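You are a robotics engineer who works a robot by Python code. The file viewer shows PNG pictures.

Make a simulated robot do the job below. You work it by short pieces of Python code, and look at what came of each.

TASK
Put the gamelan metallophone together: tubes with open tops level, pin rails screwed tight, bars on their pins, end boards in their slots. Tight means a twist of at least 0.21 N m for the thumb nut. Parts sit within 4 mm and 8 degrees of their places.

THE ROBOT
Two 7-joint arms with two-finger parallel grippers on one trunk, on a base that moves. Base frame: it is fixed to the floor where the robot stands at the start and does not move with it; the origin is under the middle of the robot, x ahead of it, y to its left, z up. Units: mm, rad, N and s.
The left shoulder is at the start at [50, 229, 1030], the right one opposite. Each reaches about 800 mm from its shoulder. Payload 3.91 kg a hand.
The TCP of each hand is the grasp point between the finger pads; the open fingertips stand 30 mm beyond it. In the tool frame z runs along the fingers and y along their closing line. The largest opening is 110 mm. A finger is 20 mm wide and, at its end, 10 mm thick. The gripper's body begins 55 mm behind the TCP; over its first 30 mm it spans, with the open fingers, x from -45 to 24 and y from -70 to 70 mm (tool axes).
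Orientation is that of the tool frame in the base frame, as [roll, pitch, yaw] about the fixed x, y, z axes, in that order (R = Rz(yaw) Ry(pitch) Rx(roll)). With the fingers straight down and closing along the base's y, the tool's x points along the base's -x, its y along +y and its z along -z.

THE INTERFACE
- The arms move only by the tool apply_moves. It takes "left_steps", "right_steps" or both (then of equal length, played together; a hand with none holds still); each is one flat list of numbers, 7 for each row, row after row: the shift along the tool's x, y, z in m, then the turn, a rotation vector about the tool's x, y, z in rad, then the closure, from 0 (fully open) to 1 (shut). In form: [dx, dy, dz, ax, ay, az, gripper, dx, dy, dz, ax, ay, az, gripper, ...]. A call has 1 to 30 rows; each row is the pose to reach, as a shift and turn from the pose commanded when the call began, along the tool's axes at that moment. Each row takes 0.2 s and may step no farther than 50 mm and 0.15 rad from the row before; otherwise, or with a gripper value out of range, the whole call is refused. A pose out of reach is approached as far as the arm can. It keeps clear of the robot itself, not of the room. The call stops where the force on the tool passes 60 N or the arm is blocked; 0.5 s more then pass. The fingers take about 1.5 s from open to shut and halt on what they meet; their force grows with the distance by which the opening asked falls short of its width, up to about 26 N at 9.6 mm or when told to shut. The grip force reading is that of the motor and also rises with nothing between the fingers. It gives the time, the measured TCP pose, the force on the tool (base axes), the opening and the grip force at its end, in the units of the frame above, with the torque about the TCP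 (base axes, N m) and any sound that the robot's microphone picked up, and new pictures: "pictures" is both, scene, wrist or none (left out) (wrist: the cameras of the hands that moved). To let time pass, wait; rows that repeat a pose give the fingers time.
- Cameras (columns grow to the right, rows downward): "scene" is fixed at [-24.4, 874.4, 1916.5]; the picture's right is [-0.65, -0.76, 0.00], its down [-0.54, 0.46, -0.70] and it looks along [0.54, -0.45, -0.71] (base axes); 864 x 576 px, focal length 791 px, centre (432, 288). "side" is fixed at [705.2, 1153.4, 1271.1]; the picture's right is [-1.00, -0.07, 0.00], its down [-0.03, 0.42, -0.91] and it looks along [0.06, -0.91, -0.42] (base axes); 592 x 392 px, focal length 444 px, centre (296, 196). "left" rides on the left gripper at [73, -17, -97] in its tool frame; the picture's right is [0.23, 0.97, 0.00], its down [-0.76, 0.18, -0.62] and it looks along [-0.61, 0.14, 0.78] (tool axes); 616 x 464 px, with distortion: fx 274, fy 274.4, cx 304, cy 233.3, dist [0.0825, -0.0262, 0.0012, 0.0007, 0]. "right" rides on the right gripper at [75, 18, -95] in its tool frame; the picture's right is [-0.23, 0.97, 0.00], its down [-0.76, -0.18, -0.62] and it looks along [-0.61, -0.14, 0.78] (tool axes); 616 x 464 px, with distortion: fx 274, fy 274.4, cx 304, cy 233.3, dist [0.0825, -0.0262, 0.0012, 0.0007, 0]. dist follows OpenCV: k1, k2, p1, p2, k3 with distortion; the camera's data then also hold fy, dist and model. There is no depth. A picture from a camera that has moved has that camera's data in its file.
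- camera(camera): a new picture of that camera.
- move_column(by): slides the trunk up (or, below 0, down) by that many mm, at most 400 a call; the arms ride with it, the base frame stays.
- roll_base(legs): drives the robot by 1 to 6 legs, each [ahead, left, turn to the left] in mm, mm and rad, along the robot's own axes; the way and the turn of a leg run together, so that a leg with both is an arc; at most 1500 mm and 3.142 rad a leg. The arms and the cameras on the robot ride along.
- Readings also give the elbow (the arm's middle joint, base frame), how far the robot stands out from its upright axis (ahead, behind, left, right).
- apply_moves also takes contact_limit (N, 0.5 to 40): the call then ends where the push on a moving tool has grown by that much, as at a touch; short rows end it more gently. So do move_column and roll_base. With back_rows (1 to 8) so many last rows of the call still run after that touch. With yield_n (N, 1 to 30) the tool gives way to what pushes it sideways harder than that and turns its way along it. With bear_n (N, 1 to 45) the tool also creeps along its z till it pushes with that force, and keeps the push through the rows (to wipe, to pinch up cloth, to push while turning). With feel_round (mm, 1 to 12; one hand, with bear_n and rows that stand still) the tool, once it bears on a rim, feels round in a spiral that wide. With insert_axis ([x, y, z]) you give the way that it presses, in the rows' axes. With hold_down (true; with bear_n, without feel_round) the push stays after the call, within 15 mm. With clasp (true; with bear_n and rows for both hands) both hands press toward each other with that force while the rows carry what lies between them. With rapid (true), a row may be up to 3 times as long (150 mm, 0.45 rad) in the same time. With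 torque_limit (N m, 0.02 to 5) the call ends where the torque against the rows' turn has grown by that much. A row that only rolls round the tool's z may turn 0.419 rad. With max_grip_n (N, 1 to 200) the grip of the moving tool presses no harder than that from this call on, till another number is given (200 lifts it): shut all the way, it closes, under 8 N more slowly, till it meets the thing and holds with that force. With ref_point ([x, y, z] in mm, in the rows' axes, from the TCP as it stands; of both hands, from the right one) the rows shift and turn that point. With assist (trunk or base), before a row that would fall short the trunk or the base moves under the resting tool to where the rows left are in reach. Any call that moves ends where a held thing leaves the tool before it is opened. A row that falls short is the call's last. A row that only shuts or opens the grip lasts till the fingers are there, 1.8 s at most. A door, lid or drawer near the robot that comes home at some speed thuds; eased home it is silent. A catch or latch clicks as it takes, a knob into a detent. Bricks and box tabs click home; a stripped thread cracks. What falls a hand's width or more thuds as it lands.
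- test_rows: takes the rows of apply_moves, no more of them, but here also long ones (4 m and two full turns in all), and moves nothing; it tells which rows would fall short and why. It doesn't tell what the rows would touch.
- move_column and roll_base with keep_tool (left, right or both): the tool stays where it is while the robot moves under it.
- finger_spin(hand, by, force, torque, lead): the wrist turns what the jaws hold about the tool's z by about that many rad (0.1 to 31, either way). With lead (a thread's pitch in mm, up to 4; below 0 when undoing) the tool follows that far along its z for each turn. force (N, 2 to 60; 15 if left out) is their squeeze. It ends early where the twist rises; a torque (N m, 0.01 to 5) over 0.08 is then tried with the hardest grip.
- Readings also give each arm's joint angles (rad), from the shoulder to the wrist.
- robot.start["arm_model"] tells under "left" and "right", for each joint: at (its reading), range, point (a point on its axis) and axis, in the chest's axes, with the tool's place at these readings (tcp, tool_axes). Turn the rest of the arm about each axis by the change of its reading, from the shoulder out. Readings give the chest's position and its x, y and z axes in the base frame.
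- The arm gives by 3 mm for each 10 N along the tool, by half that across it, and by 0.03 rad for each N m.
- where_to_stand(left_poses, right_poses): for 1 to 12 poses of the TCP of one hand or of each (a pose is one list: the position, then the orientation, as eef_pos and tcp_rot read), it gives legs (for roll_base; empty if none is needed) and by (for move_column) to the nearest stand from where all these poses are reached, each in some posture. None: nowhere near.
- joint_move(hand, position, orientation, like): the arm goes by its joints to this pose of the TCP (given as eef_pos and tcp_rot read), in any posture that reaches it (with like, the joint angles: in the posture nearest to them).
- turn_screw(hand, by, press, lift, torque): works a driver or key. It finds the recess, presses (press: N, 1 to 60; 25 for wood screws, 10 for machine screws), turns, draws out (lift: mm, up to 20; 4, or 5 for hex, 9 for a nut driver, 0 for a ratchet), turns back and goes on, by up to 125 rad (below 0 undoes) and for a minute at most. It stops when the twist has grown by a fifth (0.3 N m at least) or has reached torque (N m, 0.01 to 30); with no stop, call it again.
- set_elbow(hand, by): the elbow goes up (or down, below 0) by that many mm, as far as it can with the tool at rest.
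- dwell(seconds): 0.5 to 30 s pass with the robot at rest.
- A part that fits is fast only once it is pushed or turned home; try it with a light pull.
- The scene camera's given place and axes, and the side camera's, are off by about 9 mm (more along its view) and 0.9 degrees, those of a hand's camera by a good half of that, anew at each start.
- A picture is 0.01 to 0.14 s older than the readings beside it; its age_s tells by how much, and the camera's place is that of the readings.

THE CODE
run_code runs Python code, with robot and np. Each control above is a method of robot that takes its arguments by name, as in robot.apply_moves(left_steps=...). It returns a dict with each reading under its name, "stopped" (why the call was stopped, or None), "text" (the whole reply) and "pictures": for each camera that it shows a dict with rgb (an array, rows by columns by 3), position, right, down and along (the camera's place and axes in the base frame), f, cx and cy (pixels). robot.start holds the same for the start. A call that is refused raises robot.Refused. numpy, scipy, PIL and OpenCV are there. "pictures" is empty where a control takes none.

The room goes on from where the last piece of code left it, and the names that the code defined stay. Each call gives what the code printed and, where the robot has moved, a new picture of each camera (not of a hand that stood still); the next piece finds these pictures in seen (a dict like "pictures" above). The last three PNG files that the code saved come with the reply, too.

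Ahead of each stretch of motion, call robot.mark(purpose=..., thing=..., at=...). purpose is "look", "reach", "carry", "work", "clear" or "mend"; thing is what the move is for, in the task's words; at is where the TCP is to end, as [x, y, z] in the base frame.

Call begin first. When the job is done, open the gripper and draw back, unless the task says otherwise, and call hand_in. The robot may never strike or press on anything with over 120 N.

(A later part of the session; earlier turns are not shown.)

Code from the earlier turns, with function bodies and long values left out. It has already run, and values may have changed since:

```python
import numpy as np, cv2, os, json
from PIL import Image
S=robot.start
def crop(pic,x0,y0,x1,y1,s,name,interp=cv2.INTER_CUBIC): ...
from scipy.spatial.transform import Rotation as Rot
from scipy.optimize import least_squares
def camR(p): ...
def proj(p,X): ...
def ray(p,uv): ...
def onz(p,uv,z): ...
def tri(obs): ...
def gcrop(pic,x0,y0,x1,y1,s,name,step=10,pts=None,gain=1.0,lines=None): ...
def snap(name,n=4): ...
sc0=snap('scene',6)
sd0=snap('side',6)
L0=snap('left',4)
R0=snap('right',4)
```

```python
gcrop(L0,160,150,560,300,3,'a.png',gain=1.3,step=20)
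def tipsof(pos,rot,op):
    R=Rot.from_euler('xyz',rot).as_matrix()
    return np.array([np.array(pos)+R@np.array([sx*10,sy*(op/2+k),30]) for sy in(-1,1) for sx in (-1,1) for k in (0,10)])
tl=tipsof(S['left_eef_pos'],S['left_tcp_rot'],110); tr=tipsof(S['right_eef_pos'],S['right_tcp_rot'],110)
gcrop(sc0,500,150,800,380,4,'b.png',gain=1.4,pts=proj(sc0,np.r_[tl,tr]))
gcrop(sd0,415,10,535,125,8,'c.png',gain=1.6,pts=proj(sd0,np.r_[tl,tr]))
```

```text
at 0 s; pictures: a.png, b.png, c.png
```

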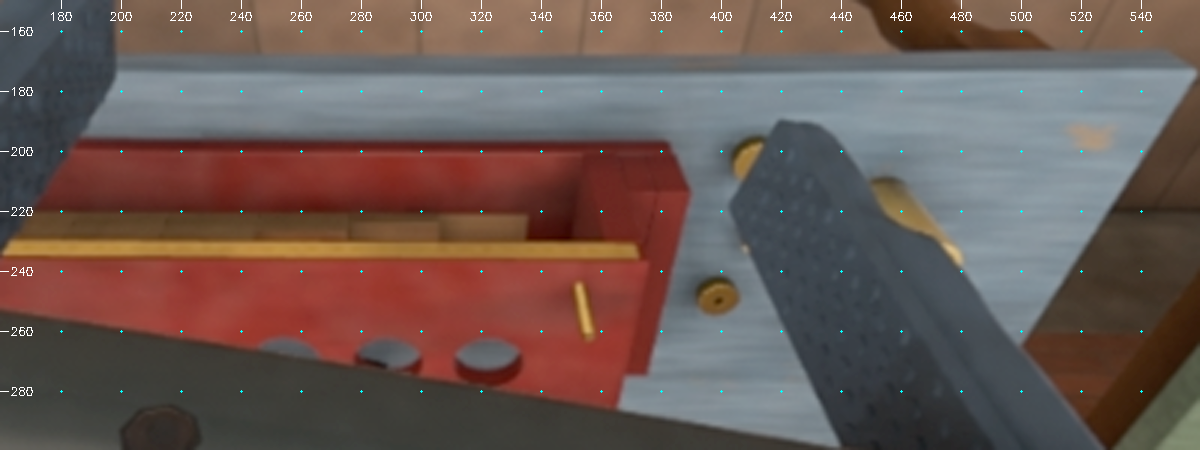

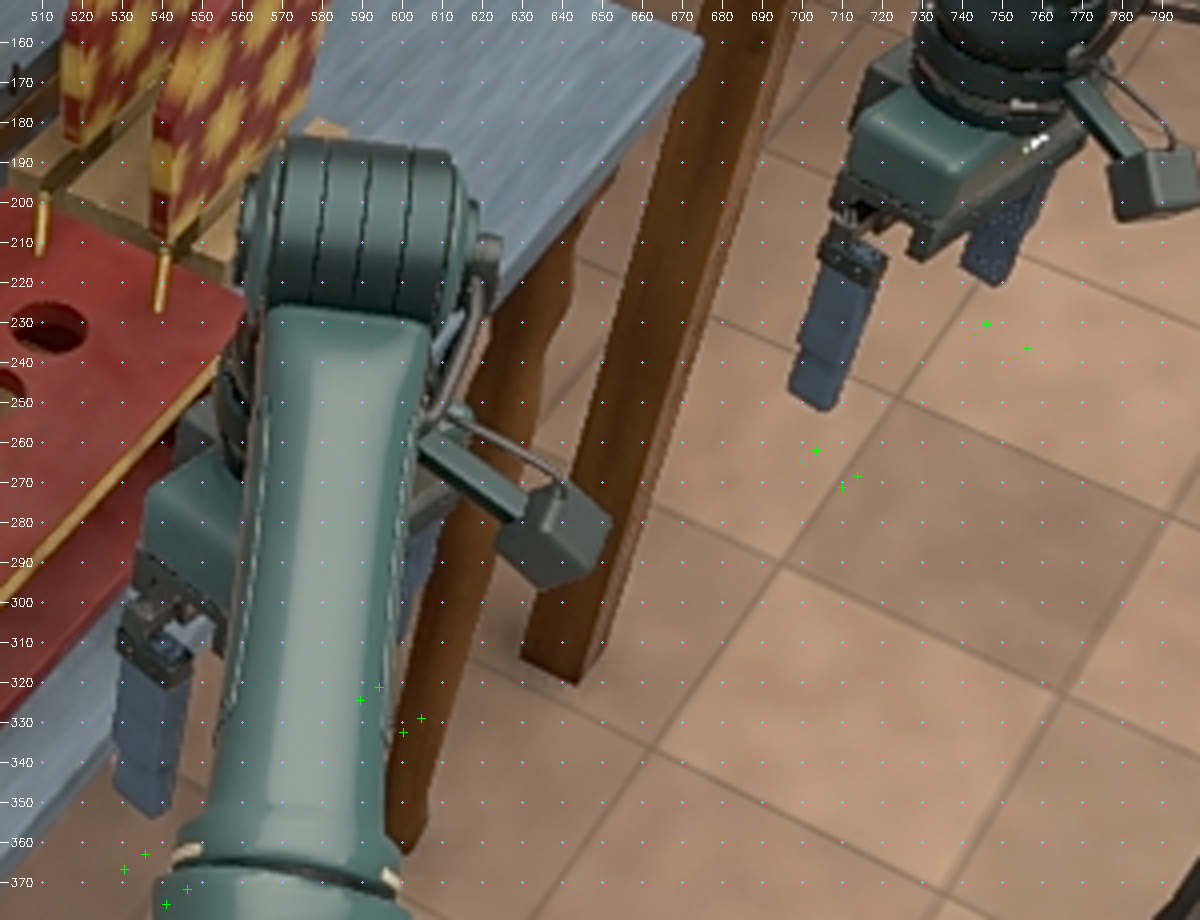

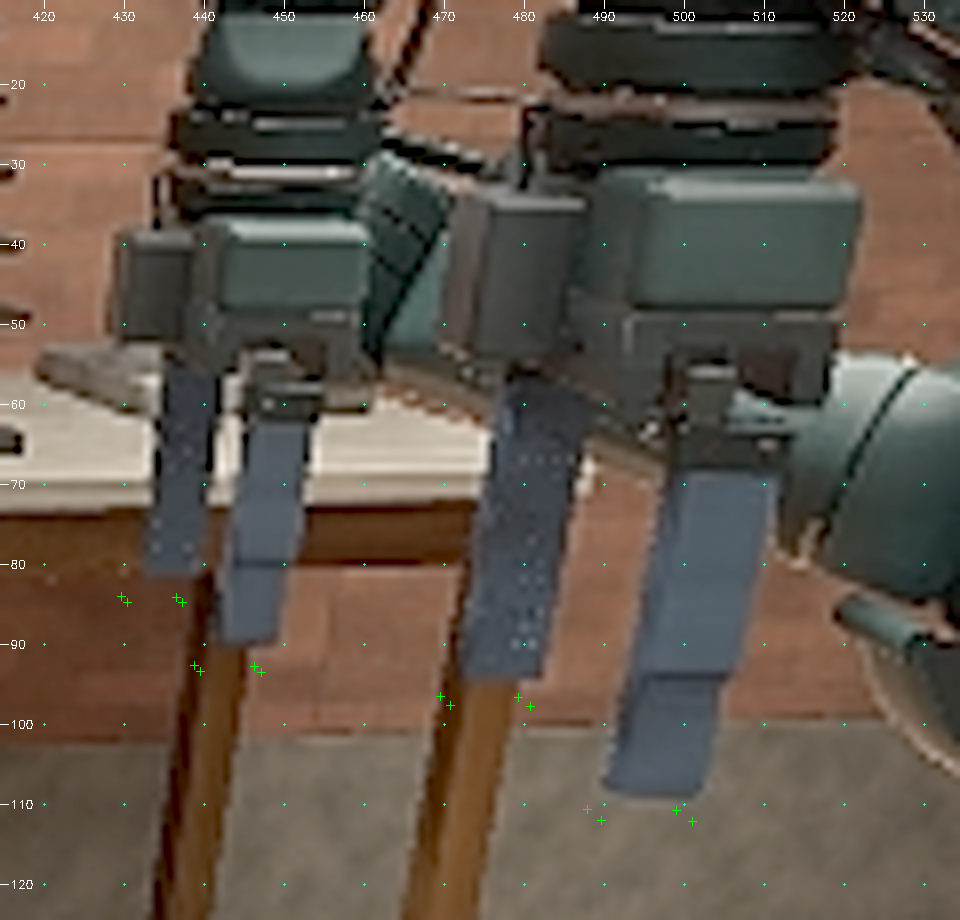

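```python
def mont(items,name):
    ims=[]
    for it in items:
        gcrop(*it[:6],'_t.png',**(it[6] if len(it)>6 else {})); ims.append(np.array(Image.open('_t.png')))
    os.remove('_t.png')
    H=max(i.shape[0] for i in ims)
    Image.fromarray(np.concatenate([np.pad(i,((0,H-i.shape[0]),(0,6),(0,0))) for i in ims],1)).save(name)
mont([(L0,140,120,215,210,7,dict(gain=1.6,pts=proj(L0,tl))),(L0,390,175,465,265,7,dict(gain=1.6,pts=proj(L0,tl)))],'a.png')
mont([(R0,150,165,225,255,7,dict(gain=1.6,pts=proj(R0,tr))),(R0,405,115,480,205,7,dict(gain=1.6,pts=proj(R0,tr)))],'b.png')
mont([(sc0,520,325,552,365,12,dict(gain=1.6)),(sc0,690,225,722,265,12,dict(gain=1.6)),(sc0,733,195,765,235,12,dict(gain=1.6))],'c.png')
print(tl,proj(L0,tl),proj(sc0,tl),proj(sd0,tl));print(tr,proj(R0,tr),proj(sc0,tr),proj(sd0,tr))
```

```text
[[ 409.29  211.72 1069.76]
 [ 409.3   201.72 1069.75]
 [ 389.29  211.71 1069.78]
 [ 389.3   201.71 1069.77]
 [ 409.25  321.72 1069.82]
 [ 409.24  331.72 1069.83]
 [ 389.25  321.71 1069.84]
 [ 389.24  331.71 1069.85]] [[196.62 189.03]
 [175.87 184.86]
 [195.95 152.28]
 [173.13 147.1 ]
 [394.34 228.04]
 [410.71 231.2 ]
 [410.95 198.71]
 [428.66 202.33]] [[589.74 324.64]
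 [594.41 321.3 ]
 [600.32 332.64]
 [604.99 329.24]
 [535.77 363.18]
 [530.61 366.86]
 [546.3  371.94]
 [541.14 375.69]] [[470.87  97.64]
 [469.5   96.6 ]
 [480.78  97.78]
 [479.31  96.73]
 [487.97 110.66]
 [489.73 112.01]
 [499.11 110.84]
 [501.   112.19]]
[[ 406.66 -182.4  1021.12]
 [ 406.67 -192.4  1021.13]
 [ 386.66 -182.43 1021.14]
 [ 386.67 -192.43 1021.15]
 [ 406.48  -72.4  1021.06]
 [ 406.47  -62.4  1021.05]
 [ 386.48  -72.43 1021.08]
 [ 386.47  -62.43 1021.07]] [[215.34 234.05]
 [199.33 237.12]
 [199.3  205.87]
 [182.02 209.38]
 [408.93 196.42]
 [429.24 192.43]
 [409.26 161.24]
 [431.53 156.3 ]] [[742.78 233.27]
 [746.21 230.75]
 [752.93 239.26]
 [756.35 236.7 ]
 [703.54 262.11]
 [699.82 264.85]
 [713.75 268.58]
 [710.04 271.36]] [[430.39  84.78]
 [429.7   84.12]
 [437.37  84.86]
 [436.62  84.2 ]
 [438.77  92.67]
 [439.6   93.45]
 [446.34  92.77]
 [447.23  93.55]]
at 0 s; pictures: a.png, b.png, c.png
```

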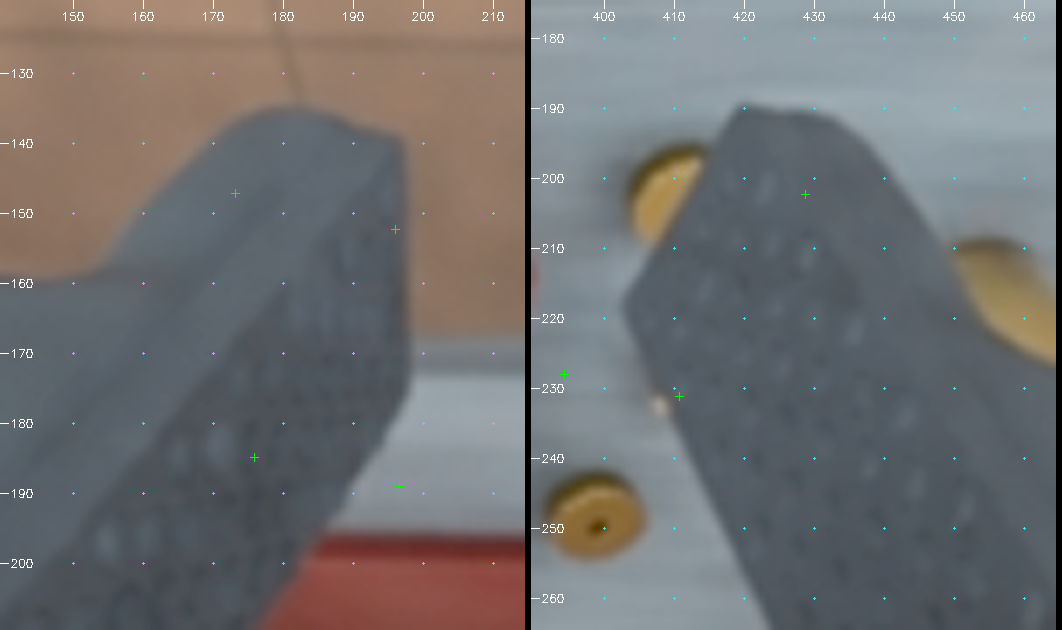

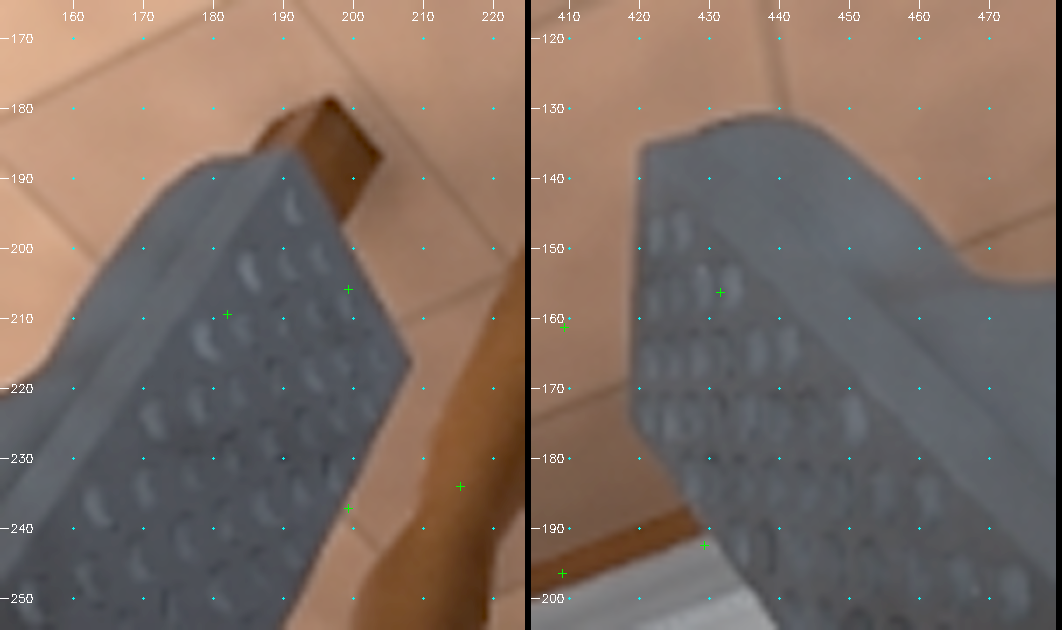

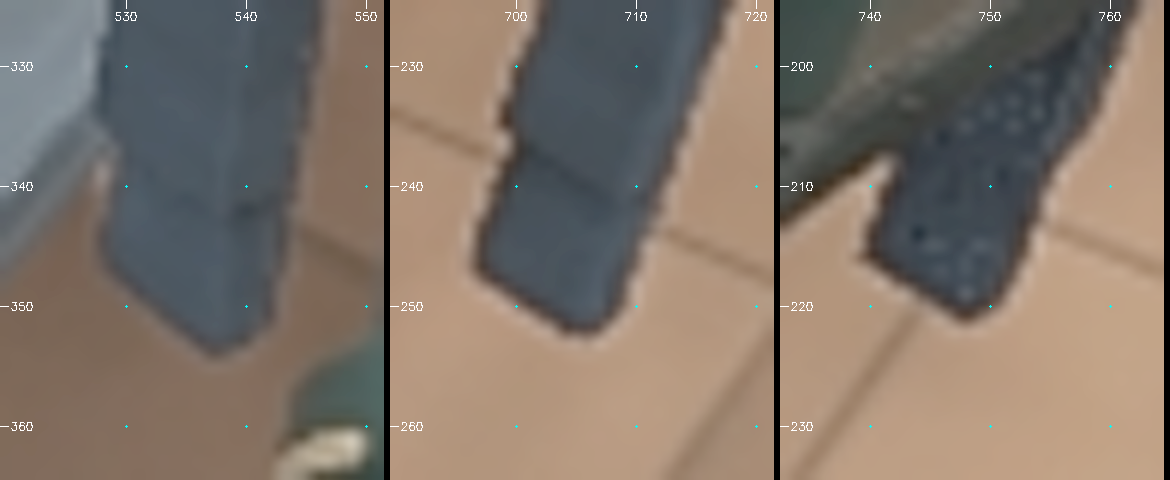

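```python
from scipy.sparse import lil_matrix
PICS={}  # id -> dict(pic, cam)
OBS=[]   # (picid, name or known xyz, uv, sigma)
ZG={}    # name -> z group
XYG=[]   # pairs sharing xy
KNOWN={}
CAL={c:np.zeros(6) for c in ('scene','side','left','right')}
PT={}; ZV={}; PICD={}
def addpic(i,pic,cam): PICS[i]=(pic,cam)
def corr(pic,cam,d=None,e=None):
    d=CAL[cam] if d is None else d
    if e is not None: d=d+e
    R=camR(pic); q={k:v for k,v in pic.items()}
    q['position']=pic['position']+R.T@d[:3]
    R2=Rot.from_rotvec(d[3:]).as_matrix()@R
    q['right'],q['down'],q['along']=R2
    return q
def C(i): return corr(*PICS[i],e=PICD.get(i))
def ob(i,d,s=0.5):
    global OBS
    for n,uv in d.items():
        OBS=[o for o in OBS if not(o[0]==i and o[1]==n)]
        if uv is not None: OBS.append((i,n,np.array(uv,float),s))
def Rof(rot): return Rot.from_euler('xyz',rot).as_matrix()
def toolpt(r,h,p): return np.array(r[h+'_eef_pos'])+Rof(r[h+'_tcp_rot'])@np.array(p,float)
addpic('sc0',sc0,'scene');addpic('sd0',sd0,'side');addpic('L0',L0,'left');addpic('R0',R0,'right')
for h in('left','right'):
    o=S[h+'_opening']/2
    for nm,p in dict(mp=(10,-o,30),mm=(-10,-o,30),pp=(10,o,30),pm=(-10,o,30),
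                     Ppp=(10,o+9,30),Ppm=(-10,o+9,30),Mmp=(10,-o-9,30),Mmm=(-10,-o-9,30)).items(): KNOWN[h[0]+'0'+nm]=toolpt(S,h,p)
ob('L0',dict(l0mp=(197.5,139),l0mm=(198.3,175),l0pp=(419.5,189),l0pm=(402.5,218)),1.0)
ob('R0',dict(r0mp=(191,185.3),r0mm=(208.3,216.3),r0pp=(420.3,135.3),r0pm=(418.8,174.5)),1.0)
ob('sc0',dict(l0Ppm=(527.5,346),l0Ppp=(537.5,354.5),l0pp=(542.3,351),r0Ppm=(696.3,246.7),r0Ppp=(705.5,253),r0mm=(739.2,215.8),r0mp=(748.5,221.5)),0.9)
ob('sd0',dict(l0mm=(472.3,94.3),l0mp=(482,94.3),l0Ppm=(491.8,109),l0Ppp=(502.5,109),r0mm=(432.8,81.5),r0mp=(439.5,81.5),r0Ppm=(442,90),r0Ppp=(449,90)),0.7)
ob('sc0',dict(FLf=(344.3,346.3),FRf=(502,196.3),KLf=(333.6,380.7),KLn=(401.7,423.6),KLnb=(402,441),KLfb=(336.6,399),
 SLFt=(363.2,325.7),SLFb=(364.2,339),SLNt=(417.3,356.5),SLNb=(417.6,370.7),SRFt=(510.7,198.5),SRFb=(509.3,212.8),SRNt=(541,212.5),SRNb=(539,226.8)),0.7)
ob('sd0',dict(FLf=(323,223.7),FLn=(400.3,217.5),FRf=(287.3,140),FRn=(338.5,137.5),KLf=(326,261.5),KLn=(403.5,255.3),KLfb=(325.7,285.5),KLnb=(400.3,278.8),
 SLFt=(329.3,198),SLFb=(329,214.5),SLNt=(388,194),SLNb=(386.5,210.3),SRFt=(302.7,130.8),SRFb=(302.7,143.2),SRNt=(327.7,129.7),SRNb=(327.2,142)),0.7)
ob('sc0',dict(H1=(406.3,337.8),H2=(426,318.3),H3=(444.5,299.5),H4=(462.5,281.5),H5=(479.7,264.2),H6=(496.2,247.5),H7=(511.7,231.4),
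 N1=(327.5,423.3),N2=(343.7,446.8),N3=(378,456.8),N4=(409.3,247.3),
 Ta=(274.0,430.4),Tb=(325.6,464.3),Tc=(394.2,231),Td=(432.6,227.3),Te=(441,203.7),Tf=(470.7,153.8),Tg=(398.3,134.5)),0.4)
ob('sd0',dict(H1=(351.5,202.2),H2=(344.5,190.8),H3=(338,180.4),H4=(332.3,171.1),H5=(327,162.4),H6=(322.2,154.7),H7=(317.9,147.3),N1=(347,297.5),N2=(379.5,301.5),
 Ta=(361.2,291.5),Tb=(410.5,298),Tc=(254.4,168.8),Td=(266.7,166.5),Te=(251,160),Tf=(229.7,141.9),Tg=(178,141)),0.4)
bs=[((131,344.5),(150.3,380)),((166.2,326),(189.3,364.7)),((204.8,315.5),(222.2,342)),((237.5,298.2),(258.3,328)),((267.4,279.7),(295,316.5)),((302.6,270.2),(323.3,295.9)),((331,253.7),(357,284.3))]
bd=[((132,326),(197,334.8)),((150.5,294.8),(218.2,303.3)),((178.3,270.4),(222.8,275.5)),((190.8,248.4),(238.7,253.3)),((198.4,229),(255.3,234.5)),((217.6,213.5),(256.4,217.2)),((224,199),(268.5,202.7))]
for k in range(7):
    for j,e in enumerate('fn'):
        ob('sc0',{f'B{k+1}{e}':bs[k][j]},0.4); ob('sd0',{f'B{k+1}{e}':bd[k][j]},0.4); ZG[f'B{k+1}{e}']='bar'
ob('L0',dict(SLNt=(356,261.5),SLNb=(352.7,244.5),H1=(322.3,269),H2=(289,268.5),N1=(399,250),FLn=(375,236.3),KLn=(389.5,213),KLnb=(382.5,197)),0.8)
for n in ['FLf','FLn','FRf','FRn','SLFb','SLNb','SRFb','SRNb']+[f'H{i}' for i in range(1,8)]: ZG[n]='top'
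for n in ['SLFt','SLNt','SRFt','SRNt']: ZG[n]='stud'; XYG.append((n,n[:-1]+'b'))
for n in ['KLf','KLn']: ZG[n]='slot'; ZG[n+'b']='table'; XYG.append((n,n+'b'))
for n in ['N1','N2','N3','N4']: ZG[n]='nut'
ZPRI={}  # group -> (value, sigma)
EXTRA=[] # functions P,Z -> residuals
def BA(verbose=True,thr=2.0):
    names=sorted({o[1] for o in OBS if o[1] not in KNOWN})
    for n in names:
        if n not in PT:
            oo=[(C(o[0]),o[2]) for o in OBS if o[1]==n]
            PT[n]=tri(oo)[0] if len(oo)>1 and n not in ZG else None
            if PT[n] is None: PT[n]=onz(oo[0][0],oo[0][1],ZV.get(ZG.get(n),800))
    zs=sorted({ZG[n] for n in names if n in ZG})
    cams=list(CAL); wp=[i for i in PICS if PICS[i][1] in('left','right')]
    x0=np.r_[np.concatenate([CAL[c] for c in cams]),np.concatenate([PICD.get(i,np.zeros(6)) for i in wp]),[ZV.get(z,800.) for z in zs],np.concatenate([PT[n] for n in names])]
    a=24;b=a+6*len(wp);c_=b+len(zs)
    byp={i:[o for o in OBS if o[0]==i] for i in PICS}
    def un(x):
        P={n:x[c_+3*k:c_+3*k+3] for k,n in enumerate(names)}; P.update(KNOWN)
        return {c:x[6*k:6*k+6] for k,c in enumerate(cams)},{i:x[a+6*k:a+6*k+6] for k,i in enumerate(wp)},dict(zip(zs,x[b:c_])),P
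    def res(x,rep=False):
        cal,pd,Z,P=un(x); r=[]
        for i,oo in byp.items():
            if not oo: continue
            pic,cam=PICS[i]; q=corr(pic,cam,cal[cam],pd.get(i))
            e=proj(q,[P[o[1]] for o in oo])-np.array([o[2] for o in oo]); s=np.array([o[3] for o in oo])[:,None]
            r.append((e/s).ravel())
            if rep:
                for o,ee in zip(oo,e):
                    if np.linalg.norm(ee)/o[3]>thr: print('  big',i,o[1],ee)
        for c in cams:
            s=(9,9,14,.016,.016,.016) if c in('scene','side') else (5,5,6,.009,.009,.009)
            r.append(cal[c]/s)
        for i in wp: r.append(pd[i]/(.25,.25,.25,.001,.001,.001))
        r.append([(P[n][2]-Z[ZG[n]])/.2 for n in names if n in ZG])
        for m,n in XYG:
            if m in P and n in P: r.append((P[m][:2]-P[n][:2])/.2)
        r.append([(Z[g]-v)/s for g,(v,s) in ZPRI.items() if g in Z])
        for f in EXTRA: r.append(np.ravel(f(P,Z)))
        return np.concatenate(r)
    sol=least_squares(res,x0,x_scale='jac',loss='soft_l1',f_scale=2.0,max_nfev=30)
    cal,pd,Z,P=un(sol.x); CAL.update(cal); PICD.update(pd); ZV.update(Z); PT.update({n:P[n] for n in names})
    if verbose:
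        res(sol.x,True); print('rms',np.sqrt(np.mean(sol.fun**2)))
        cov=np.linalg.pinv(sol.jac.T@sol.jac); sd=np.sqrt(np.diag(cov))
        for k,c in enumerate(cams): print(c,CAL[c][:3],np.degrees(CAL[c][3:]),'+-',sd[6*k:6*k+3],np.degrees(sd[6*k+3:6*k+6]))
        print({k:round(v,1) for k,v in ZV.items()})
        globals()['PSD']={n:sd[c_+3*k:c_+3*k+3] for k,n in enumerate(names)}
BA()
for n in sorted(PT): print(n,PT[n],PSD[n])
```

```text
big sc0 l0Ppm [ 0.73 12.12]
  big sc0 l0Ppp [ 1.15 12.15]
  big sc0 l0pp [ 0.9  12.29]
  big sc0 r0Ppm [-1.61  9.92]
  big sc0 r0Ppp [-0.71  9.92]
  big sc0 r0mm [-2.69  9.69]
  big sc0 r0mp [-1.96  9.8 ]
  big sc0 FLf [2.61 0.51]
  big sc0 KLf [0.96 4.83]
  big sc0 KLn [0.33 4.58]
  big sc0 KLnb [  0.07 -12.39]
  big sc0 KLfb [ -1.95 -13.02]
  big sc0 SLFt [1.53 2.38]
  big sc0 SLFb [  0.55 -10.68]
  big sc0 SLNt [0.02 3.24]
  big sc0 SLNb [ -0.25 -10.7 ]
  big sc0 SRFt [-1.84  2.95]
  big sc0 SRFb [ -0.46 -11.12]
  big sc0 SRNt [-2.25  2.58]
  big sc0 SRNb [ -0.28 -11.5 ]
  big sc0 H3 [0.82 0.11]
  big sc0 N1 [-0.34 -2.24]
  big sc0 N2 [-1.04 -1.  ]
  big sc0 Ta [ 0.32 15.34]
  big sc0 Tb [ 0.01 12.91]
  big sc0 Tc [-0.83 -0.07]
  big sc0 Td [-0.87  0.02]
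  big sc0 Te [-0.88  0.01]
  big sc0 Tf [-0.86 -0.  ]
  big sc0 Tg [-1.03 -0.06]
  big sc0 B1f [-7.01 -0.3 ]
  big sc0 B1n [0.11 1.09]
  big sc0 B2f [-4.22 -0.58]
  big sc0 B2n [0.18 2.17]
  big sc0 B3f [-0.83 -1.1 ]
  big sc0 B3n [0.47 0.78]
  big sc0 B4f [-0.06 -1.69]
  big sc0 B4n [1.96 0.21]
  big sc0 B5f [-0.07 -1.63]
  big sc0 B5n [2.15 0.19]
  big sc0 B6f [-0.05 -0.81]
  big sc0 B6n [1.52 0.16]
  big sc0 B7n [1.21 0.15]
  big sd0 l0mm [16.47 -0.84]
  big sd0 l0mp [16.13 -0.75]
  big sd0 l0Ppm [14.47 -1.5 ]
  big sd0 l0Ppp [14.3  -1.37]
  big sd0 r0mm [16.54 -2.29]
  big sd0 r0mp [16.57 -2.25]
  big sd0 r0Ppm [16.3  -2.13]
  big sd0 r0Ppp [16.61 -2.06]
  big sd0 FLf [-10.96   8.96]
  big sd0 FLn [-1.06 20.46]
  big sd0 FRf [-2.96  9.02]
  big sd0 KLf [11.81 -9.97]
  big sd0 KLn [ 5.87 -9.52]
  big sd0 KLfb [ 12.12 -33.45]
  big sd0 KLnb [  9.02 -32.5 ]
  big sd0 SLFt [-22.19  22.48]
  big sd0 SLFb [-21.87   6.21]
  big sd0 SLNt [-27.01  23.05]
  big sd0 SLNb [-25.49   7.01]
  big sd0 SRFt [-12.05  18.51]
  big sd0 SRFb [-12.04   6.29]
  big sd0 SRNt [-13.56  18.41]
  big sd0 SRNb [-13.06   6.29]
  big sd0 H1 [-13.39  10.51]
  big sd0 H2 [-11.49  10.46]
  big sd0 H3 [-9.63 10.3 ]
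  big sd0 H4 [-8.26 10.11]
  big sd0 H5 [-6.98 10.12]
  big sd0 H6 [-5.94  9.8 ]
  big sd0 H7 [-5.32  9.85]
  big sd0 N1 [ 17.79 -28.96]
  big sd0 N2 [ 16.  -28.7]
  big sd0 Ta [-1.32  6.25]
  big sd0 Tb [-0.48 -0.87]
  big sd0 Tc [5.62 1.2 ]
  big sd0 Td [10.78 -3.74]
  big sd0 Te [12.22 -4.29]
  big sd0 Tf [14.28 -4.72]
  big sd0 Tg [13.11 -0.98]
  big sd0 B1f [-1.83 -2.47]
  big sd0 B1n [-0.65 -6.09]
  big sd0 B2n [-0.79 -1.88]
  big sd0 B3n [-0.92 -0.16]
  big sd0 B4f [0.4  0.98]
  big sd0 B4n [-0.86  1.07]
  big sd0 B5f [0.49 2.49]
  big sd0 B5n [-1.03  2.49]
  big sd0 B6f [0.34 3.72]
  big sd0 B6n [-0.85  3.39]
  big sd0 B7f [0.41 4.29]
  big sd0 B7n [-0.94  4.4 ]
  big L0 l0mp [-0.19  2.68]
  big L0 l0mm [2.4  4.32]
  big L0 l0pp [ 0.58 -6.18]
  big L0 l0pm [ 1.32 -2.78]
  big L0 SLNt [-43.5 -14.5]
  big L0 SLNb [-40.17   2.24]
  big L0 H1 [-23.42  -4.47]
  big L0 H2 [-19.64  -4.03]
  big L0 N1 [15.35 12.96]
  big L0 FLn [ -6.11 -14.15]
  big L0 KLn [-1.25  3.45]
  big L0 KLnb [ 5.6  19.01]
rms 13.863974394999417
scene [  2.     5.55 -16.24] [ 0.16 -0.05 -0.57] +- [ 6.31  8.44 11.86] [0.39 0.36 0.5 ]
side [-36.92   1.2  -83.36] [1.34 1.65 0.06] +- [15.29  5.42 17.28] [0.32 0.64 0.48]
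left [10.29  5.82  3.42] [ 0.12  4.92 -0.77] +- [4.51 1.38 0.84] [0.44 1.58 0.53]
right [-1.46 10.43 11.72] [-0.59 -0.47  0.26] +- [1.57 1.52 0.71] [0.61 0.54 0.28]
{'bar': np.float64(800.1), 'nut': np.float64(798.7), 'slot': np.float64(799.8), 'stud': np.float64(801.1), 'table': np.float64(798.6), 'top': np.float64(800.6)}
B1f [1067.07  701.16  799.95] [17.49  9.68 10.56]
B1n [955.05 703.77 800.05] [14.96  8.97 10.56]
B2f [1063.35  625.5   799.96] [16.96  9.14 10.56]
B2n [938.33 635.04 800.06] [14.32  8.61 10.55]
B3f [1036.07  550.78  800.01] [16.16  9.08 10.56]
B3n [949.16 560.16 800.11] [14.39  8.58 10.55]
B4f [1035.2   477.06  800.09] [16.1   9.28 10.56]
B4n [934.13 487.73 800.18] [13.88  8.8  10.55]
B5f [1040.44  404.7   800.1 ] [16.07  9.48 10.55]
B5n [912.91 418.27 800.19] [13.44  8.95 10.55]
B6f [1014.67  336.9   800.1 ] [15.39  9.48 10.55]
B6n [923.08 346.24 800.18] [13.62  9.16 10.55]
B7f [1016.83  264.79  800.1 ] [15.43  9.9  10.55]
B7n [905.67 277.23 800.17] [13.36  9.4  10.55]
FLf [788.89 391.   800.61] [12.57  8.85 11.12]
FLn [600.76 398.53 800.64] [ 8.76 14.62 11.12]
FRf [ 913.96 -133.7   800.59] [15.33 14.19 11.12]
FRn [ 737.85 -263.23  800.55] [12.6  28.8  11.12]
H1 [732.88 294.13 800.68] [11.41  8.71 11.12]
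H2 [746.34 234.51 800.67] [11.67  9.26 11.12]
H3 [759.89 173.75 800.63] [11.97  9.92 11.12]
H4 [773.71 113.84 800.62] [12.29 10.58 11.12]
H5 [787.7   53.83 800.62] [12.65 11.3  11.12]
H6 [801.93  -6.49 800.61] [13.03 12.06 11.12]
H7 [816.81 -66.5  800.61] [13.46 12.86 11.12]
KLf [731.43 460.5  799.79] [13.47  9.34 11.6 ]
KLfb [731.36 460.5  798.53] [13.47  9.35 23.28]
KLn [582.94 426.87 799.76] [ 8.15  6.49 11.59]
KLnb [582.92 426.85 798.49] [ 8.15  6.49 23.28]
N1 [678.71 514.07 798.56] [27.25 14.87 41.22]
N2 [621.16 523.32 798.62] [25.07 14.45 41.22]
N3 [566.03 491.54 798.76] [22.97 15.35 41.22]
N4 [924.67 129.43 798.76] [36.78 28.53 41.22]
SLFb [803.67 338.31 800.55] [15.42 10.9  11.12]
SLFt [803.71 338.29 801.17] [15.42 10.9  16.83]
SLNb [679.31 312.47 800.53] [12.6  10.23 11.12]
SLNt [679.39 312.45 801.2 ] [12.6  10.23 16.82]
SRFb [ 892.75 -130.79  800.54] [18.65 18.01 11.12]
SRFt [ 892.77 -130.82  801.16] [18.65 18.01 16.83]
SRNb [ 816.8  -147.19  800.54] [17.12 17.82 11.12]
SRNt [ 816.81 -147.22  801.16] [17.12 17.82 16.83]
Ta [691.51 611.13 805.35] [ 9.64  7.92 18.25]
Tb [599.31 575.27 783.9 ] [8.21 6.81 8.15]
Tc [943.17 154.85 846.36] [13.45  9.69  9.27]
Td [906.18  82.98 839.27] [20.1  16.46 19.83]
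Te [958.23  14.61 832.86] [25.47 21.48 24.99]
Tf [1051.63 -158.    830.17] [34.71 32.02 32.03]
Tg [1200.15  -62.76  849.73] [20.61 14.4  12.17]
at 0 s; pictures: none, as the robot has not moved
```

```python
for c in CAL: CAL[c]=np.zeros(6)
PT.clear();ZV.clear();PICD.clear()
def initpts():
    names=sorted({o[1] for o in OBS if o[1] not in KNOWN})
    for n in names:
        oo=[(C(o[0]),o[2]) for o in OBS if o[1]==n]
        if n not in PT and len(oo)>1 and not (n in ZG and ZG[n] in ZV): PT[n]=tri(oo)[0]
    for g in set(ZG.values()):
        v=[PT[n][2] for n in PT if ZG.get(n)==g]
        if g not in ZV and v: ZV[g]=np.mean(v)
    for n in names:
        if n not in PT:
            oo=[(C(o[0]),o[2]) for o in OBS if o[1]==n]; PT[n]=onz(oo[-1][0],oo[-1][1],ZV[ZG[n]])
def BA(verbose=True,thr=2.5,loss='soft_l1'):
    initpts()
    names=sorted({o[1] for o in OBS if o[1] not in KNOWN})
    zs=sorted({ZG[n] for n in names if n in ZG})
    cams=list(CAL); wp=[i for i in PICS if PICS[i][1] in('left','right')]
    x0=np.r_[np.concatenate([CAL[c] for c in cams]),np.concatenate([PICD.get(i,np.zeros(6)) for i in wp]),[ZV.get(z,800.) for z in zs],np.concatenate([PT[n] for n in names])]
    a=24;b=a+6*len(wp);c_=b+len(zs)
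    byp={i:[o for o in OBS if o[0]==i] for i in PICS}
    uvs={i:(np.array([o[2] for o in oo]),np.array([o[3] for o in oo])[:,None]) for i,oo in byp.items() if oo}
    def un(x):
        P={n:x[c_+3*k:c_+3*k+3] for k,n in enumerate(names)}; P.update(KNOWN)
        return {c:x[6*k:6*k+6] for k,c in enumerate(cams)},{i:x[a+6*k:a+6*k+6] for k,i in enumerate(wp)},dict(zip(zs,x[b:c_])),P
    cache={}
    def res(x,rep=False):
        cal,pd,Z,P=un(x); r=[]
        for i,oo in byp.items():
            if not oo: continue
            pic,cam=PICS[i]; X=np.array([P[o[1]] for o in oo])
            key=cal[cam].tobytes()+(pd[i].tobytes() if i in pd else b'')+X.tobytes()
            cc=cache.setdefault(i,{})
            if key in cc: e=cc[key]
            else:
                e=proj(corr(pic,cam,cal[cam],pd.get(i)),X)-uvs[i][0]
                if len(cc)>400: cc.clear()
                cc[key]=e
            r.append((e/uvs[i][1]).ravel())
            if rep:
                for o,ee in zip(oo,e):
                    if np.linalg.norm(ee)/o[3]>thr: print('  big',i,o[1],ee)
        for c in cams:
            s=(9,9,14,.016,.016,.016) if c in('scene','side') else (5,5,6,.009,.009,.009)
            r.append(cal[c]/s)
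        for i in wp: r.append(pd[i]/(.25,.25,.25,.001,.001,.001))
        r.append([(P[n][2]-Z[ZG[n]])/.2 for n in names if n in ZG])
        for m,n in XYG:
            if m in P and n in P: r.append((P[m][:2]-P[n][:2])/.2)
        r.append([(Z[g]-v)/s for g,(v,s) in ZPRI.items() if g in Z])
        for f in EXTRA: r.append(np.ravel(f(P,Z)))
        return np.concatenate(r)
    def jac(x):
        r0=res(x); J=np.zeros((len(r0),len(x)))
        for k in range(len(x)):
            y=x.copy(); y[k]+=1e-5; J[:,k]=(res(y)-r0)/1e-5
        return J,r0
    x=x0.copy()
    for it in range(12):
        J,r=jac(x); w=np.ones(len(r)) if it<2 else (1+(r/2.5)**2)**-.25
        dx=np.linalg.lstsq(J*w[:,None],-r*w,rcond=None)[0]; x+=dx
        if it>2 and np.abs(dx).max()<0.02: break
    cal,pd,Z,P=un(x); CAL.update(cal); PICD.update(pd); ZV.update(Z); PT.update({n:P[n] for n in names})
    if verbose:
        r=res(x,True); print('rms',np.sqrt(np.mean(r**2)),it)
        cov=np.linalg.pinv(J.T@J); sd=np.sqrt(np.diag(cov))
        for k,c in enumerate(cams): print(c,CAL[c][:3],np.degrees(CAL[c][3:]),'+-',sd[6*k:6*k+3],np.degrees(sd[6*k+3:6*k+6]))
        print({k:(round(float(ZV[k]),1),round(float(sd[b+j]),1)) for j,k in enumerate(zs)})
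        globals()['PSD']={n:sd[c_+3*k:c_+3*k+3] for k,n in enumerate(names)}
BA()
for n in sorted(PT): print(n,PT[n],PSD[n])
```

```text
rms 0.37447113131532445 3
scene [-2.45  8.64 -4.16] [ 1.04 -0.34  0.29] +- [3.5  4.34 5.5 ] [0.21 0.19 0.13]
side [ 2.19 -0.96 -0.52] [0.59 0.22 0.37] +- [4.12 2.06 5.47] [0.09 0.15 0.19]
left [-1.11  3.77  4.09] [0.57 0.46 0.51] +- [0.75 0.72 0.66] [0.24 0.22 0.22]
right [-0.36  8.08 11.46] [ 0.32 -0.1   0.26] +- [1.39 1.23 0.67] [0.49 0.48 0.25]
{'bar': (862.5, 2.3), 'nut': (776.7, 2.3), 'slot': (819.4, 2.1), 'stud': (915.9, 1.6), 'table': (766.6, 2.4), 'top': (880.4, 1.7)}
B1f [953.4  713.31 862.46] [3.97 3.33 2.29]
B1n [863.01 722.51 862.47] [3.47 3.23 2.29]
B2f [953.2  647.66 862.46] [3.86 3.05 2.29]
B2n [850.5  658.2  862.46] [3.29 2.91 2.29]
B3f [932.12 584.12 862.45] [3.64 2.76 2.29]
B3n [858.95 591.39 862.44] [3.24 2.64 2.29]
B4f [931.37 518.46 862.44] [3.54 2.52 2.29]
B4n [846.47 527.09 862.45] [3.08 2.36 2.29]
B5f [936.66 452.06 862.46] [3.47 2.33 2.29]
B5n [828.3  463.14 862.45] [2.89 2.11 2.28]
B6f [915.78 388.42 862.46] [3.27 2.12 2.29]
B6n [836.99 396.48 862.45] [2.85 1.96 2.28]
B7f [918.01 322.19 862.46] [3.19 2.01 2.29]
B7n [821.66 332.09 862.46] [2.69 1.79 2.28]
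FLf [705.66 443.77 880.37] [2.32 2.   1.7 ]
FLn [563.12 408.15 880.38] [1.63 1.76 1.69]
FRf [817.36 -30.21 880.39] [2.62 2.34 1.7 ]
FRn [673.71 -64.56 880.39] [2.51 6.78 1.7 ]
H1 [651.84 352.15 880.4 ] [1.79 1.37 1.7 ]
H2 [664.35 298.29 880.38] [1.82 1.28 1.7 ]
H3 [677.69 244.45 880.4 ] [1.86 1.33 1.7 ]
H4 [690.41 190.38 880.39] [1.88 1.33 1.69]
H5 [703.38 136.08 880.39] [1.92 1.37 1.69]
H6 [716.39  81.77 880.39] [1.95 1.44 1.69]
H7 [729.65  27.67 880.42] [1.99 1.53 1.7 ]
KLf [697.82 476.08 819.4 ] [2.3  2.18 2.07]
KLfb [697.79 476.08 766.61] [2.3  2.18 2.4 ]
KLn [555.69 442.01 819.38] [1.56 1.74 2.06]
KLnb [555.71 442.01 766.62] [1.56 1.74 2.4 ]
N1 [659.66 520.76 776.74] [2.1  2.24 2.27]
N2 [603.88 526.97 776.75] [1.84 2.18 2.27]
N3 [552.32 494.84 776.74] [1.74 1.99 2.28]
N4 [907.18 140.34 776.74] [3.38 2.18 2.28]
SLFb [695.98 408.65 880.39] [2.13 1.69 1.7 ]
SLFt [695.98 408.66 915.87] [2.13 1.69 1.61]
SLNb [586.35 381.89 880.39] [1.47 1.3  1.69]
SLNt [586.37 381.9  915.91] [1.47 1.3  1.6 ]
SRFb [772.4   -6.87 880.38] [2.23 1.83 1.7 ]
SRFt [772.41  -6.87 915.9 ] [2.23 1.84 1.61]
SRNb [705.51 -22.61 880.38] [1.92 1.72 1.7 ]
SRNt [705.52 -22.61 915.9 ] [1.92 1.72 1.61]
Ta [646.63 620.99 867.57] [2.11 2.37 2.12]
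Tb [565.77 584.11 831.78] [1.67 2.21 2.11]
Tc [871.09 205.18 885.81] [2.86 1.88 2.34]
Td [854.22 122.59 859.42] [2.69 1.98 2.38]
Te [905.91  56.   850.12] [2.88 2.23 2.52]
Tf [ 999.99 -112.14  841.9 ] [3.2  2.88 2.77]
Tg [1120.65   -3.38  876.95] [3.84 2.81 2.95]
at 0 s; pictures: none, as the robot has not moved
```

```python
sc=C('sc0'); sd=C('sd0'); zt=ZV['table']
print('table',onz(sc,[(675,160),(466,75),(55,388),(328,573),(410.5,470)],zt)); print(onz(C('L0'),[(558.5,173),(200,173)],zt))
print('rail1',onz(sc,[(363.3,241.3),(470,140.3)],zt+20),'rail2',onz(sc,[(463.7,210),(562,119.7)],zt+20))
print('rail1 corners',onz(sc,[(362.5,255),(356,251.5)],zt),onz(sc,[(362.3,247),(356,243.7)],zt+20))
print(onz(sc,[(375.5,227.7),(391.2,213.5),(405.7,199.5),(420.2,186),(434,173),(447.2,160.7),(460.3,148.5)],zt+22))
gcrop(sd0,430,0,592,392,3,'a.png',gain=1.5,step=20)
gcrop(sc0,560,280,864,576,3,'b.png',gain=1.5,step=20)
d=ray(sd,[(466,270),(548,100),(560,150),(535,215),(515,335),(497,360)])
for k in d: print(sd['position']+k*((0-sd['position'][1])/k[1]), sd['position']+k*((100-sd['position'][1])/k[1]))
DOWN=[np.pi,0,np.pi]
for nm,p in dict(Tg=(1121,-3,900),Tf=(1000,-112,865),Tc=(871,205,905)).items():
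    print(nm,robot.where_to_stand(right_poses=[list(p)+DOWN])['text'])
```

```text
table [[ 745.87 -538.95  766.61]
 [1338.4  -405.64  766.61]
 [1036.62  845.51  766.61]
 [ 447.96  669.15  766.61]
 [ 503.64  465.69  766.61]]
[[451.34 695.29 766.61]
 [587.55 122.9  766.61]]
rail1 [[ 974.13  208.84  786.61]
 [1093.66 -197.79  786.61]] rail2 [[ 914.61  -17.6   786.61]
 [1012.2  -429.64  786.61]]
rail1 corners [[959.69 223.09 766.61]
 [976.76 227.22 766.61]] [[961.69 220.71 786.61]
 [977.96 224.8  786.61]]
[[ 989.5   165.13  788.61]
 [1004.    111.62  788.61]
 [1020.22   58.5   788.61]
 [1035.72    4.43  788.61]
 [1051.43  -49.28  788.61]
 [1066.63 -102.21  788.61]
 [1082.22 -156.58  788.61]]
[272.48   0.   495.09] [309.81 100.   562.47]
[ 157.21    0.   1014.13] [ 204.53  100.   1036.51]
[ 95.59   0.   883.83] [148.26 100.   917.5 ]
[114.93   0.   690.26] [165.92 100.   740.72]
[ 77.98   0.   253.83] [132.17 100.   342.13]
[113.01   0.   142.46] [164.17 100.   240.42]
Tg legs: [[450.0, -225.0, 0.0], [0.0, 0.0, 1.571]]
by: 0.0
Tf legs: [[450.0, 0.0, 0.0], [0.0, 0.0, 0.262]]
by: 0.0
Tc legs: [[375.0, 150.0, 0.0], [0.0, 0.0, 0.262]]
by: 0.0
at 0 s; pictures: scene, side, a.png, b.png
```

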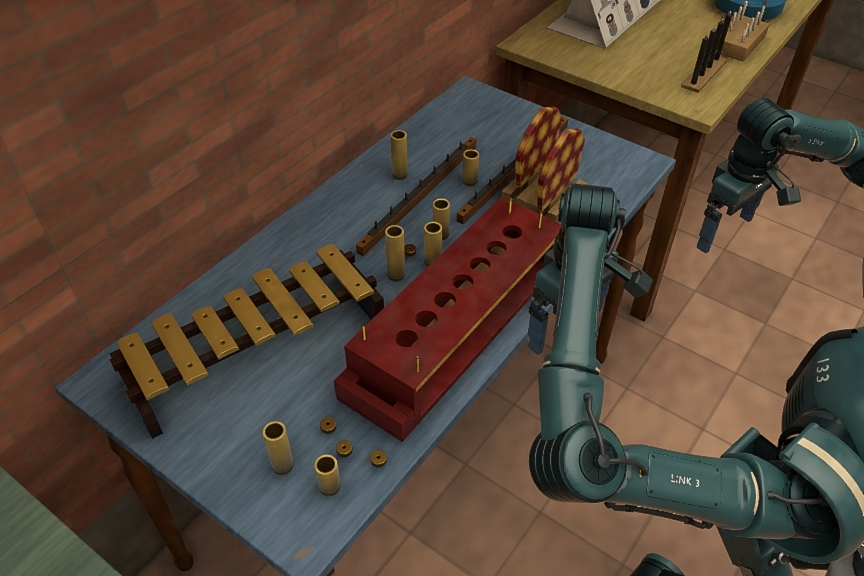

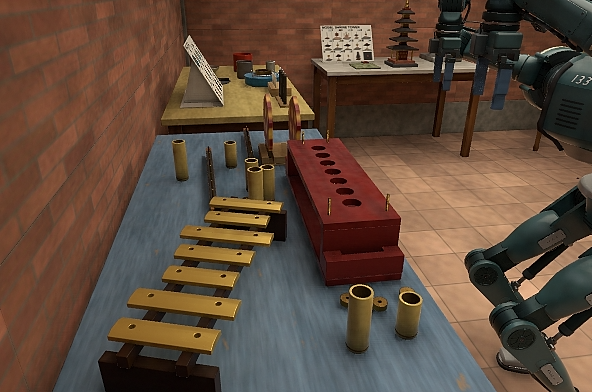

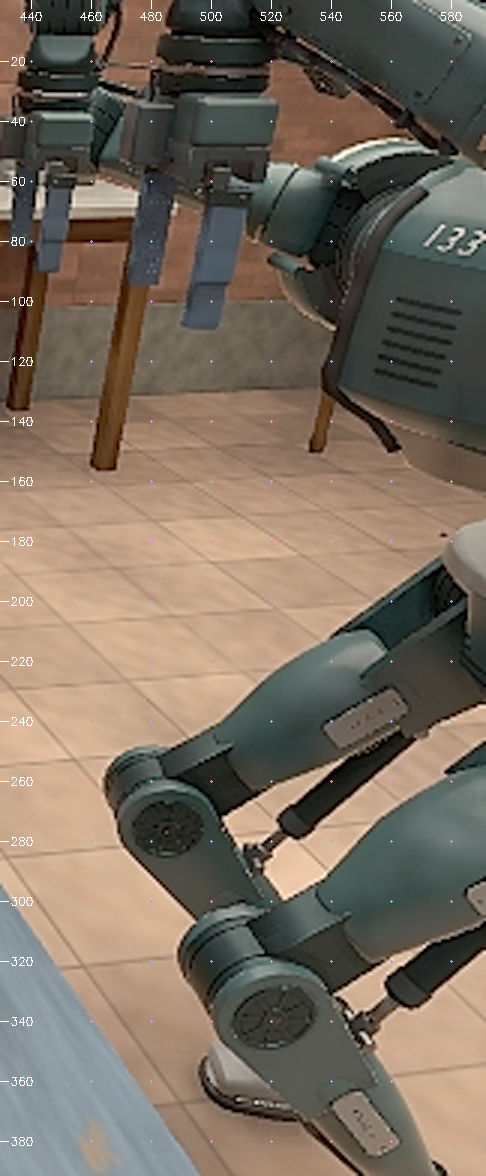

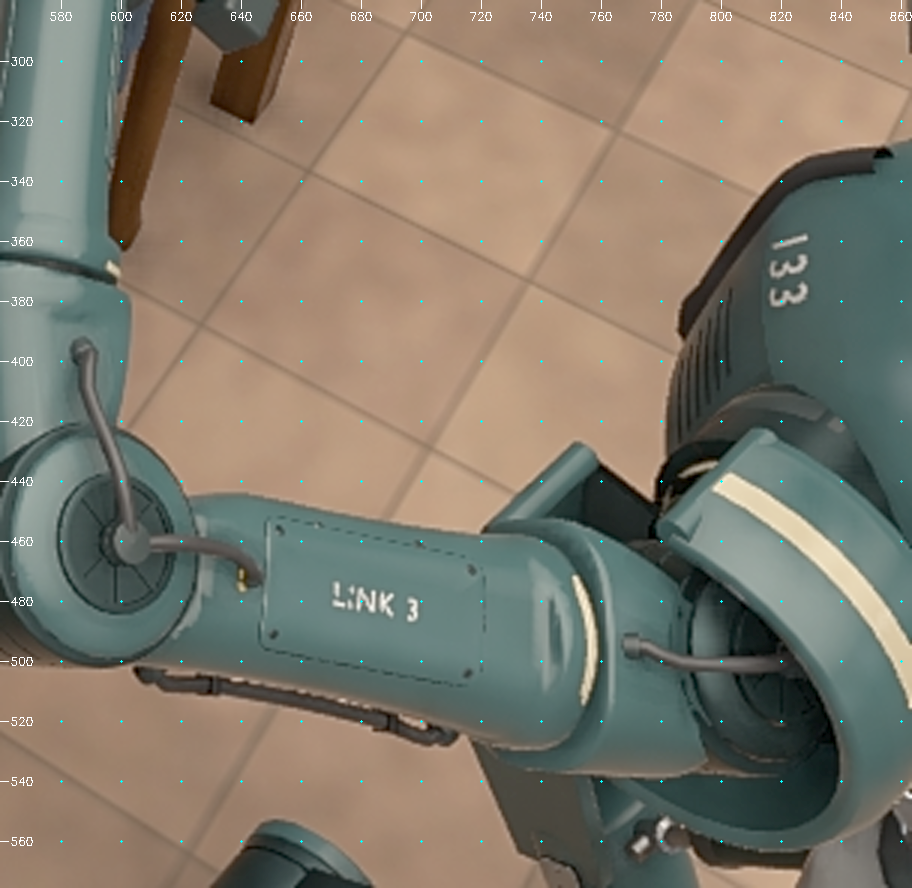

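```python
hv=PT['H1']-PT['H7']; TH=np.arctan2(-hv[0],hv[1]); print('TH',TH,np.linalg.norm(hv)/6)
RT=Rot.from_euler('z',TH).as_matrix()
def T(p): return np.array(p,float)@RT       # base->table coords (a,l,z)
def B(p): return np.array(p,float)@RT.T
for n in sorted(PT): print(n,T(PT[n]),end=' | ')
print()
for a,b in [((517.5,184.8),(270.3,149.3)),((518,155),(270.5,122.5)),((526.5,133),(269,107)),((540,178.5),(298.2,125.7)),((550.3,156.3),(296.5,109.5)),((542,108.5),(266.5,94)),((566.5,130.5),(293.5,96.3)),((501.7,190.3),(260.5,157.5)),((516.3,196.8),(273,157)),((510.5,194.3),(269.5,157.3))]:
    X,e=tri([(sc,a),(sd,b)]); print(T(X),e)
print(T(onz(sc,[(579.5,179)],790)), T(onz(sd,[(257.5,144)],790)))
print('table',T(onz(sc,[(675,160),(466,75),(55,388),(328,573),(410.5,470)],zt)))
print('rail1',T(onz(sc,[(363.3,241.3),(470,140.3)],zt+20)),'rail2',T(onz(sc,[(463.7,210),(562,119.7)],zt+20)))
AM=S['arm_model']
def fk(h,q):
    m=AM[h]; R=np.eye(3); t=np.zeros(3); pts=[]; axs=[]
    for i in range(7):
        p=R@np.array(m['point'][i])+t; ax=R@np.array(m['axis'][i]); ax/=np.linalg.norm(ax); pts.append(p); axs.append(ax)
        Ri=Rot.from_rotvec(ax*(q[i]-m['at'][i])).as_matrix(); R=Ri@R; t=Ri@(t-p)+p
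    return R@np.array(m['tcp'])+t, R@np.array(m['tool_axes']).T, np.array(pts), np.array(axs)
print(fk('left',S['left_joint angles'])[:2])
print(robot.test_rows(right_steps=[-0.1,0,0.2,0,0,0,0])) 
```

```text
TH 0.2353646913021292 55.612423944029096
B1f [1093.46  471.31  862.46] | B1n [1007.71  501.34  862.47] | B2f [1077.95  407.52  862.46] | B2n [980.55 441.72 862.46] | B3f [1042.63  350.64  862.45] | B3n [973.18 374.78 862.44] | B4f [1026.59  286.97  862.44] | B4n [946.04 315.17 862.45] | B5f [1016.25  221.17  862.46] | B5n [913.46 257.21 862.45] | B6f [981.1  164.15 862.46] | B6n [906.38 190.37 862.45] | B7f [967.83  99.23 862.46] | B7n [876.45 131.33 862.46] | FLf [789.69 266.97 880.37] | FLn [642.77 265.58 880.38] | FRf [ 787.78 -219.98  880.39] | FRn [ 640.08 -219.89  880.39] | H1 [715.99 190.43 880.4 ] | H2 [715.6  135.14 880.38] | H3 [716.01  79.68 880.4 ] | H4 [715.77  24.13 880.39] | H5 [715.72 -31.7  880.39] | H6 [715.7  -87.55 880.39] | H7 [ 715.99 -143.24  880.42] | KLf [789.6  300.23 819.4 ] | KLfb [789.57 300.23 766.61] | KLn [643.44 300.24 819.38] | KLnb [643.47 300.24 766.62] | N1 [762.91 352.57 776.74] | N2 [710.12 371.62 776.75] | N3 [652.49 352.4  776.74] | N4 [914.9  -75.09 776.74] | SLFb [772.09 235.08 880.39] | SLFt [772.09 235.09 915.87] | SLNb [659.24 234.63 880.39] | SLNt [659.26 234.63 915.91] | SRFb [ 749.51 -186.8   880.38] | SRFt [ 749.51 -186.81  915.9 ] | SRNb [ 680.79 -186.51  880.38] | SRNt [ 680.79 -186.52  915.9 ] | Ta [773.62 453.08 867.57] | Tb [686.38 436.07 831.78] | Tc [894.92  -3.62 885.81] | Td [859.26 -79.99 859.42] | Te [ 893.99 -156.8   850.12] | Tf [ 946.27 -342.24  841.9 ] | Tg [1088.97 -264.62  876.95] | 
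[ 823.12 -346.62  810.54] [array([0.1, 0.2]), array([-0.1, -0.1])]
[ 822.2  -332.69  900.  ] [array([0.1, 0.2]), array([-0.1, -0.1])]
[ 822.81 -360.42  939.88] [array([0.1, 0.1]), array([-0.1, -0.1])]
[ 744.9  -293.91  898.59] [array([0.2, 0.5]), array([-0.2, -0.3])]
[ 744.31 -324.3   938.05] [array([-0.1, -0.2]), array([0.1, 0.1])]
[ 824.24 -420.55  966.33] [array([0.2, 0.5]), array([-0.2, -0.3])]
[ 744.87 -385.01  964.61] [array([0.2, 0.5]), array([-0.2, -0.2])]
[ 854.67 -333.92  789.06] [array([-0.1, -0.2]), array([0.1, 0.1])]
[ 816.2  -333.81  789.07] [array([-0., -0.]), array([0., 0.])]
[ 828.37 -329.57  791.34] [array([0.2, 0.6]), array([-0.3, -0.3])]
[ 734.52 -471.2   790.  ] [ 853.91 -462.6   790.  ]
table [[ 599.62 -698.03  766.61]
 [1206.9  -706.57  766.61]
 [1205.21  580.46  766.61]
 [ 591.65  546.24  766.61]
 [ 598.35  335.4   766.61]]
rail1 [[ 995.97  -24.08  786.61]
 [1017.38 -447.38  786.61]] rail2 [[ 885.29 -230.4   786.61]
 [ 884.1  -653.84  786.61]]
(array([399.49, 266.8 ,  69.72]), array([[-1.,  0., -0.],
       [ 0.,  1.,  0.],
       [ 0.,  0., -1.]]))
{'stopped': None, 'text': 'every row is in reach', 'every row is in reach': '', 'pictures': {}}
at 0 s; pictures: scene, side
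```

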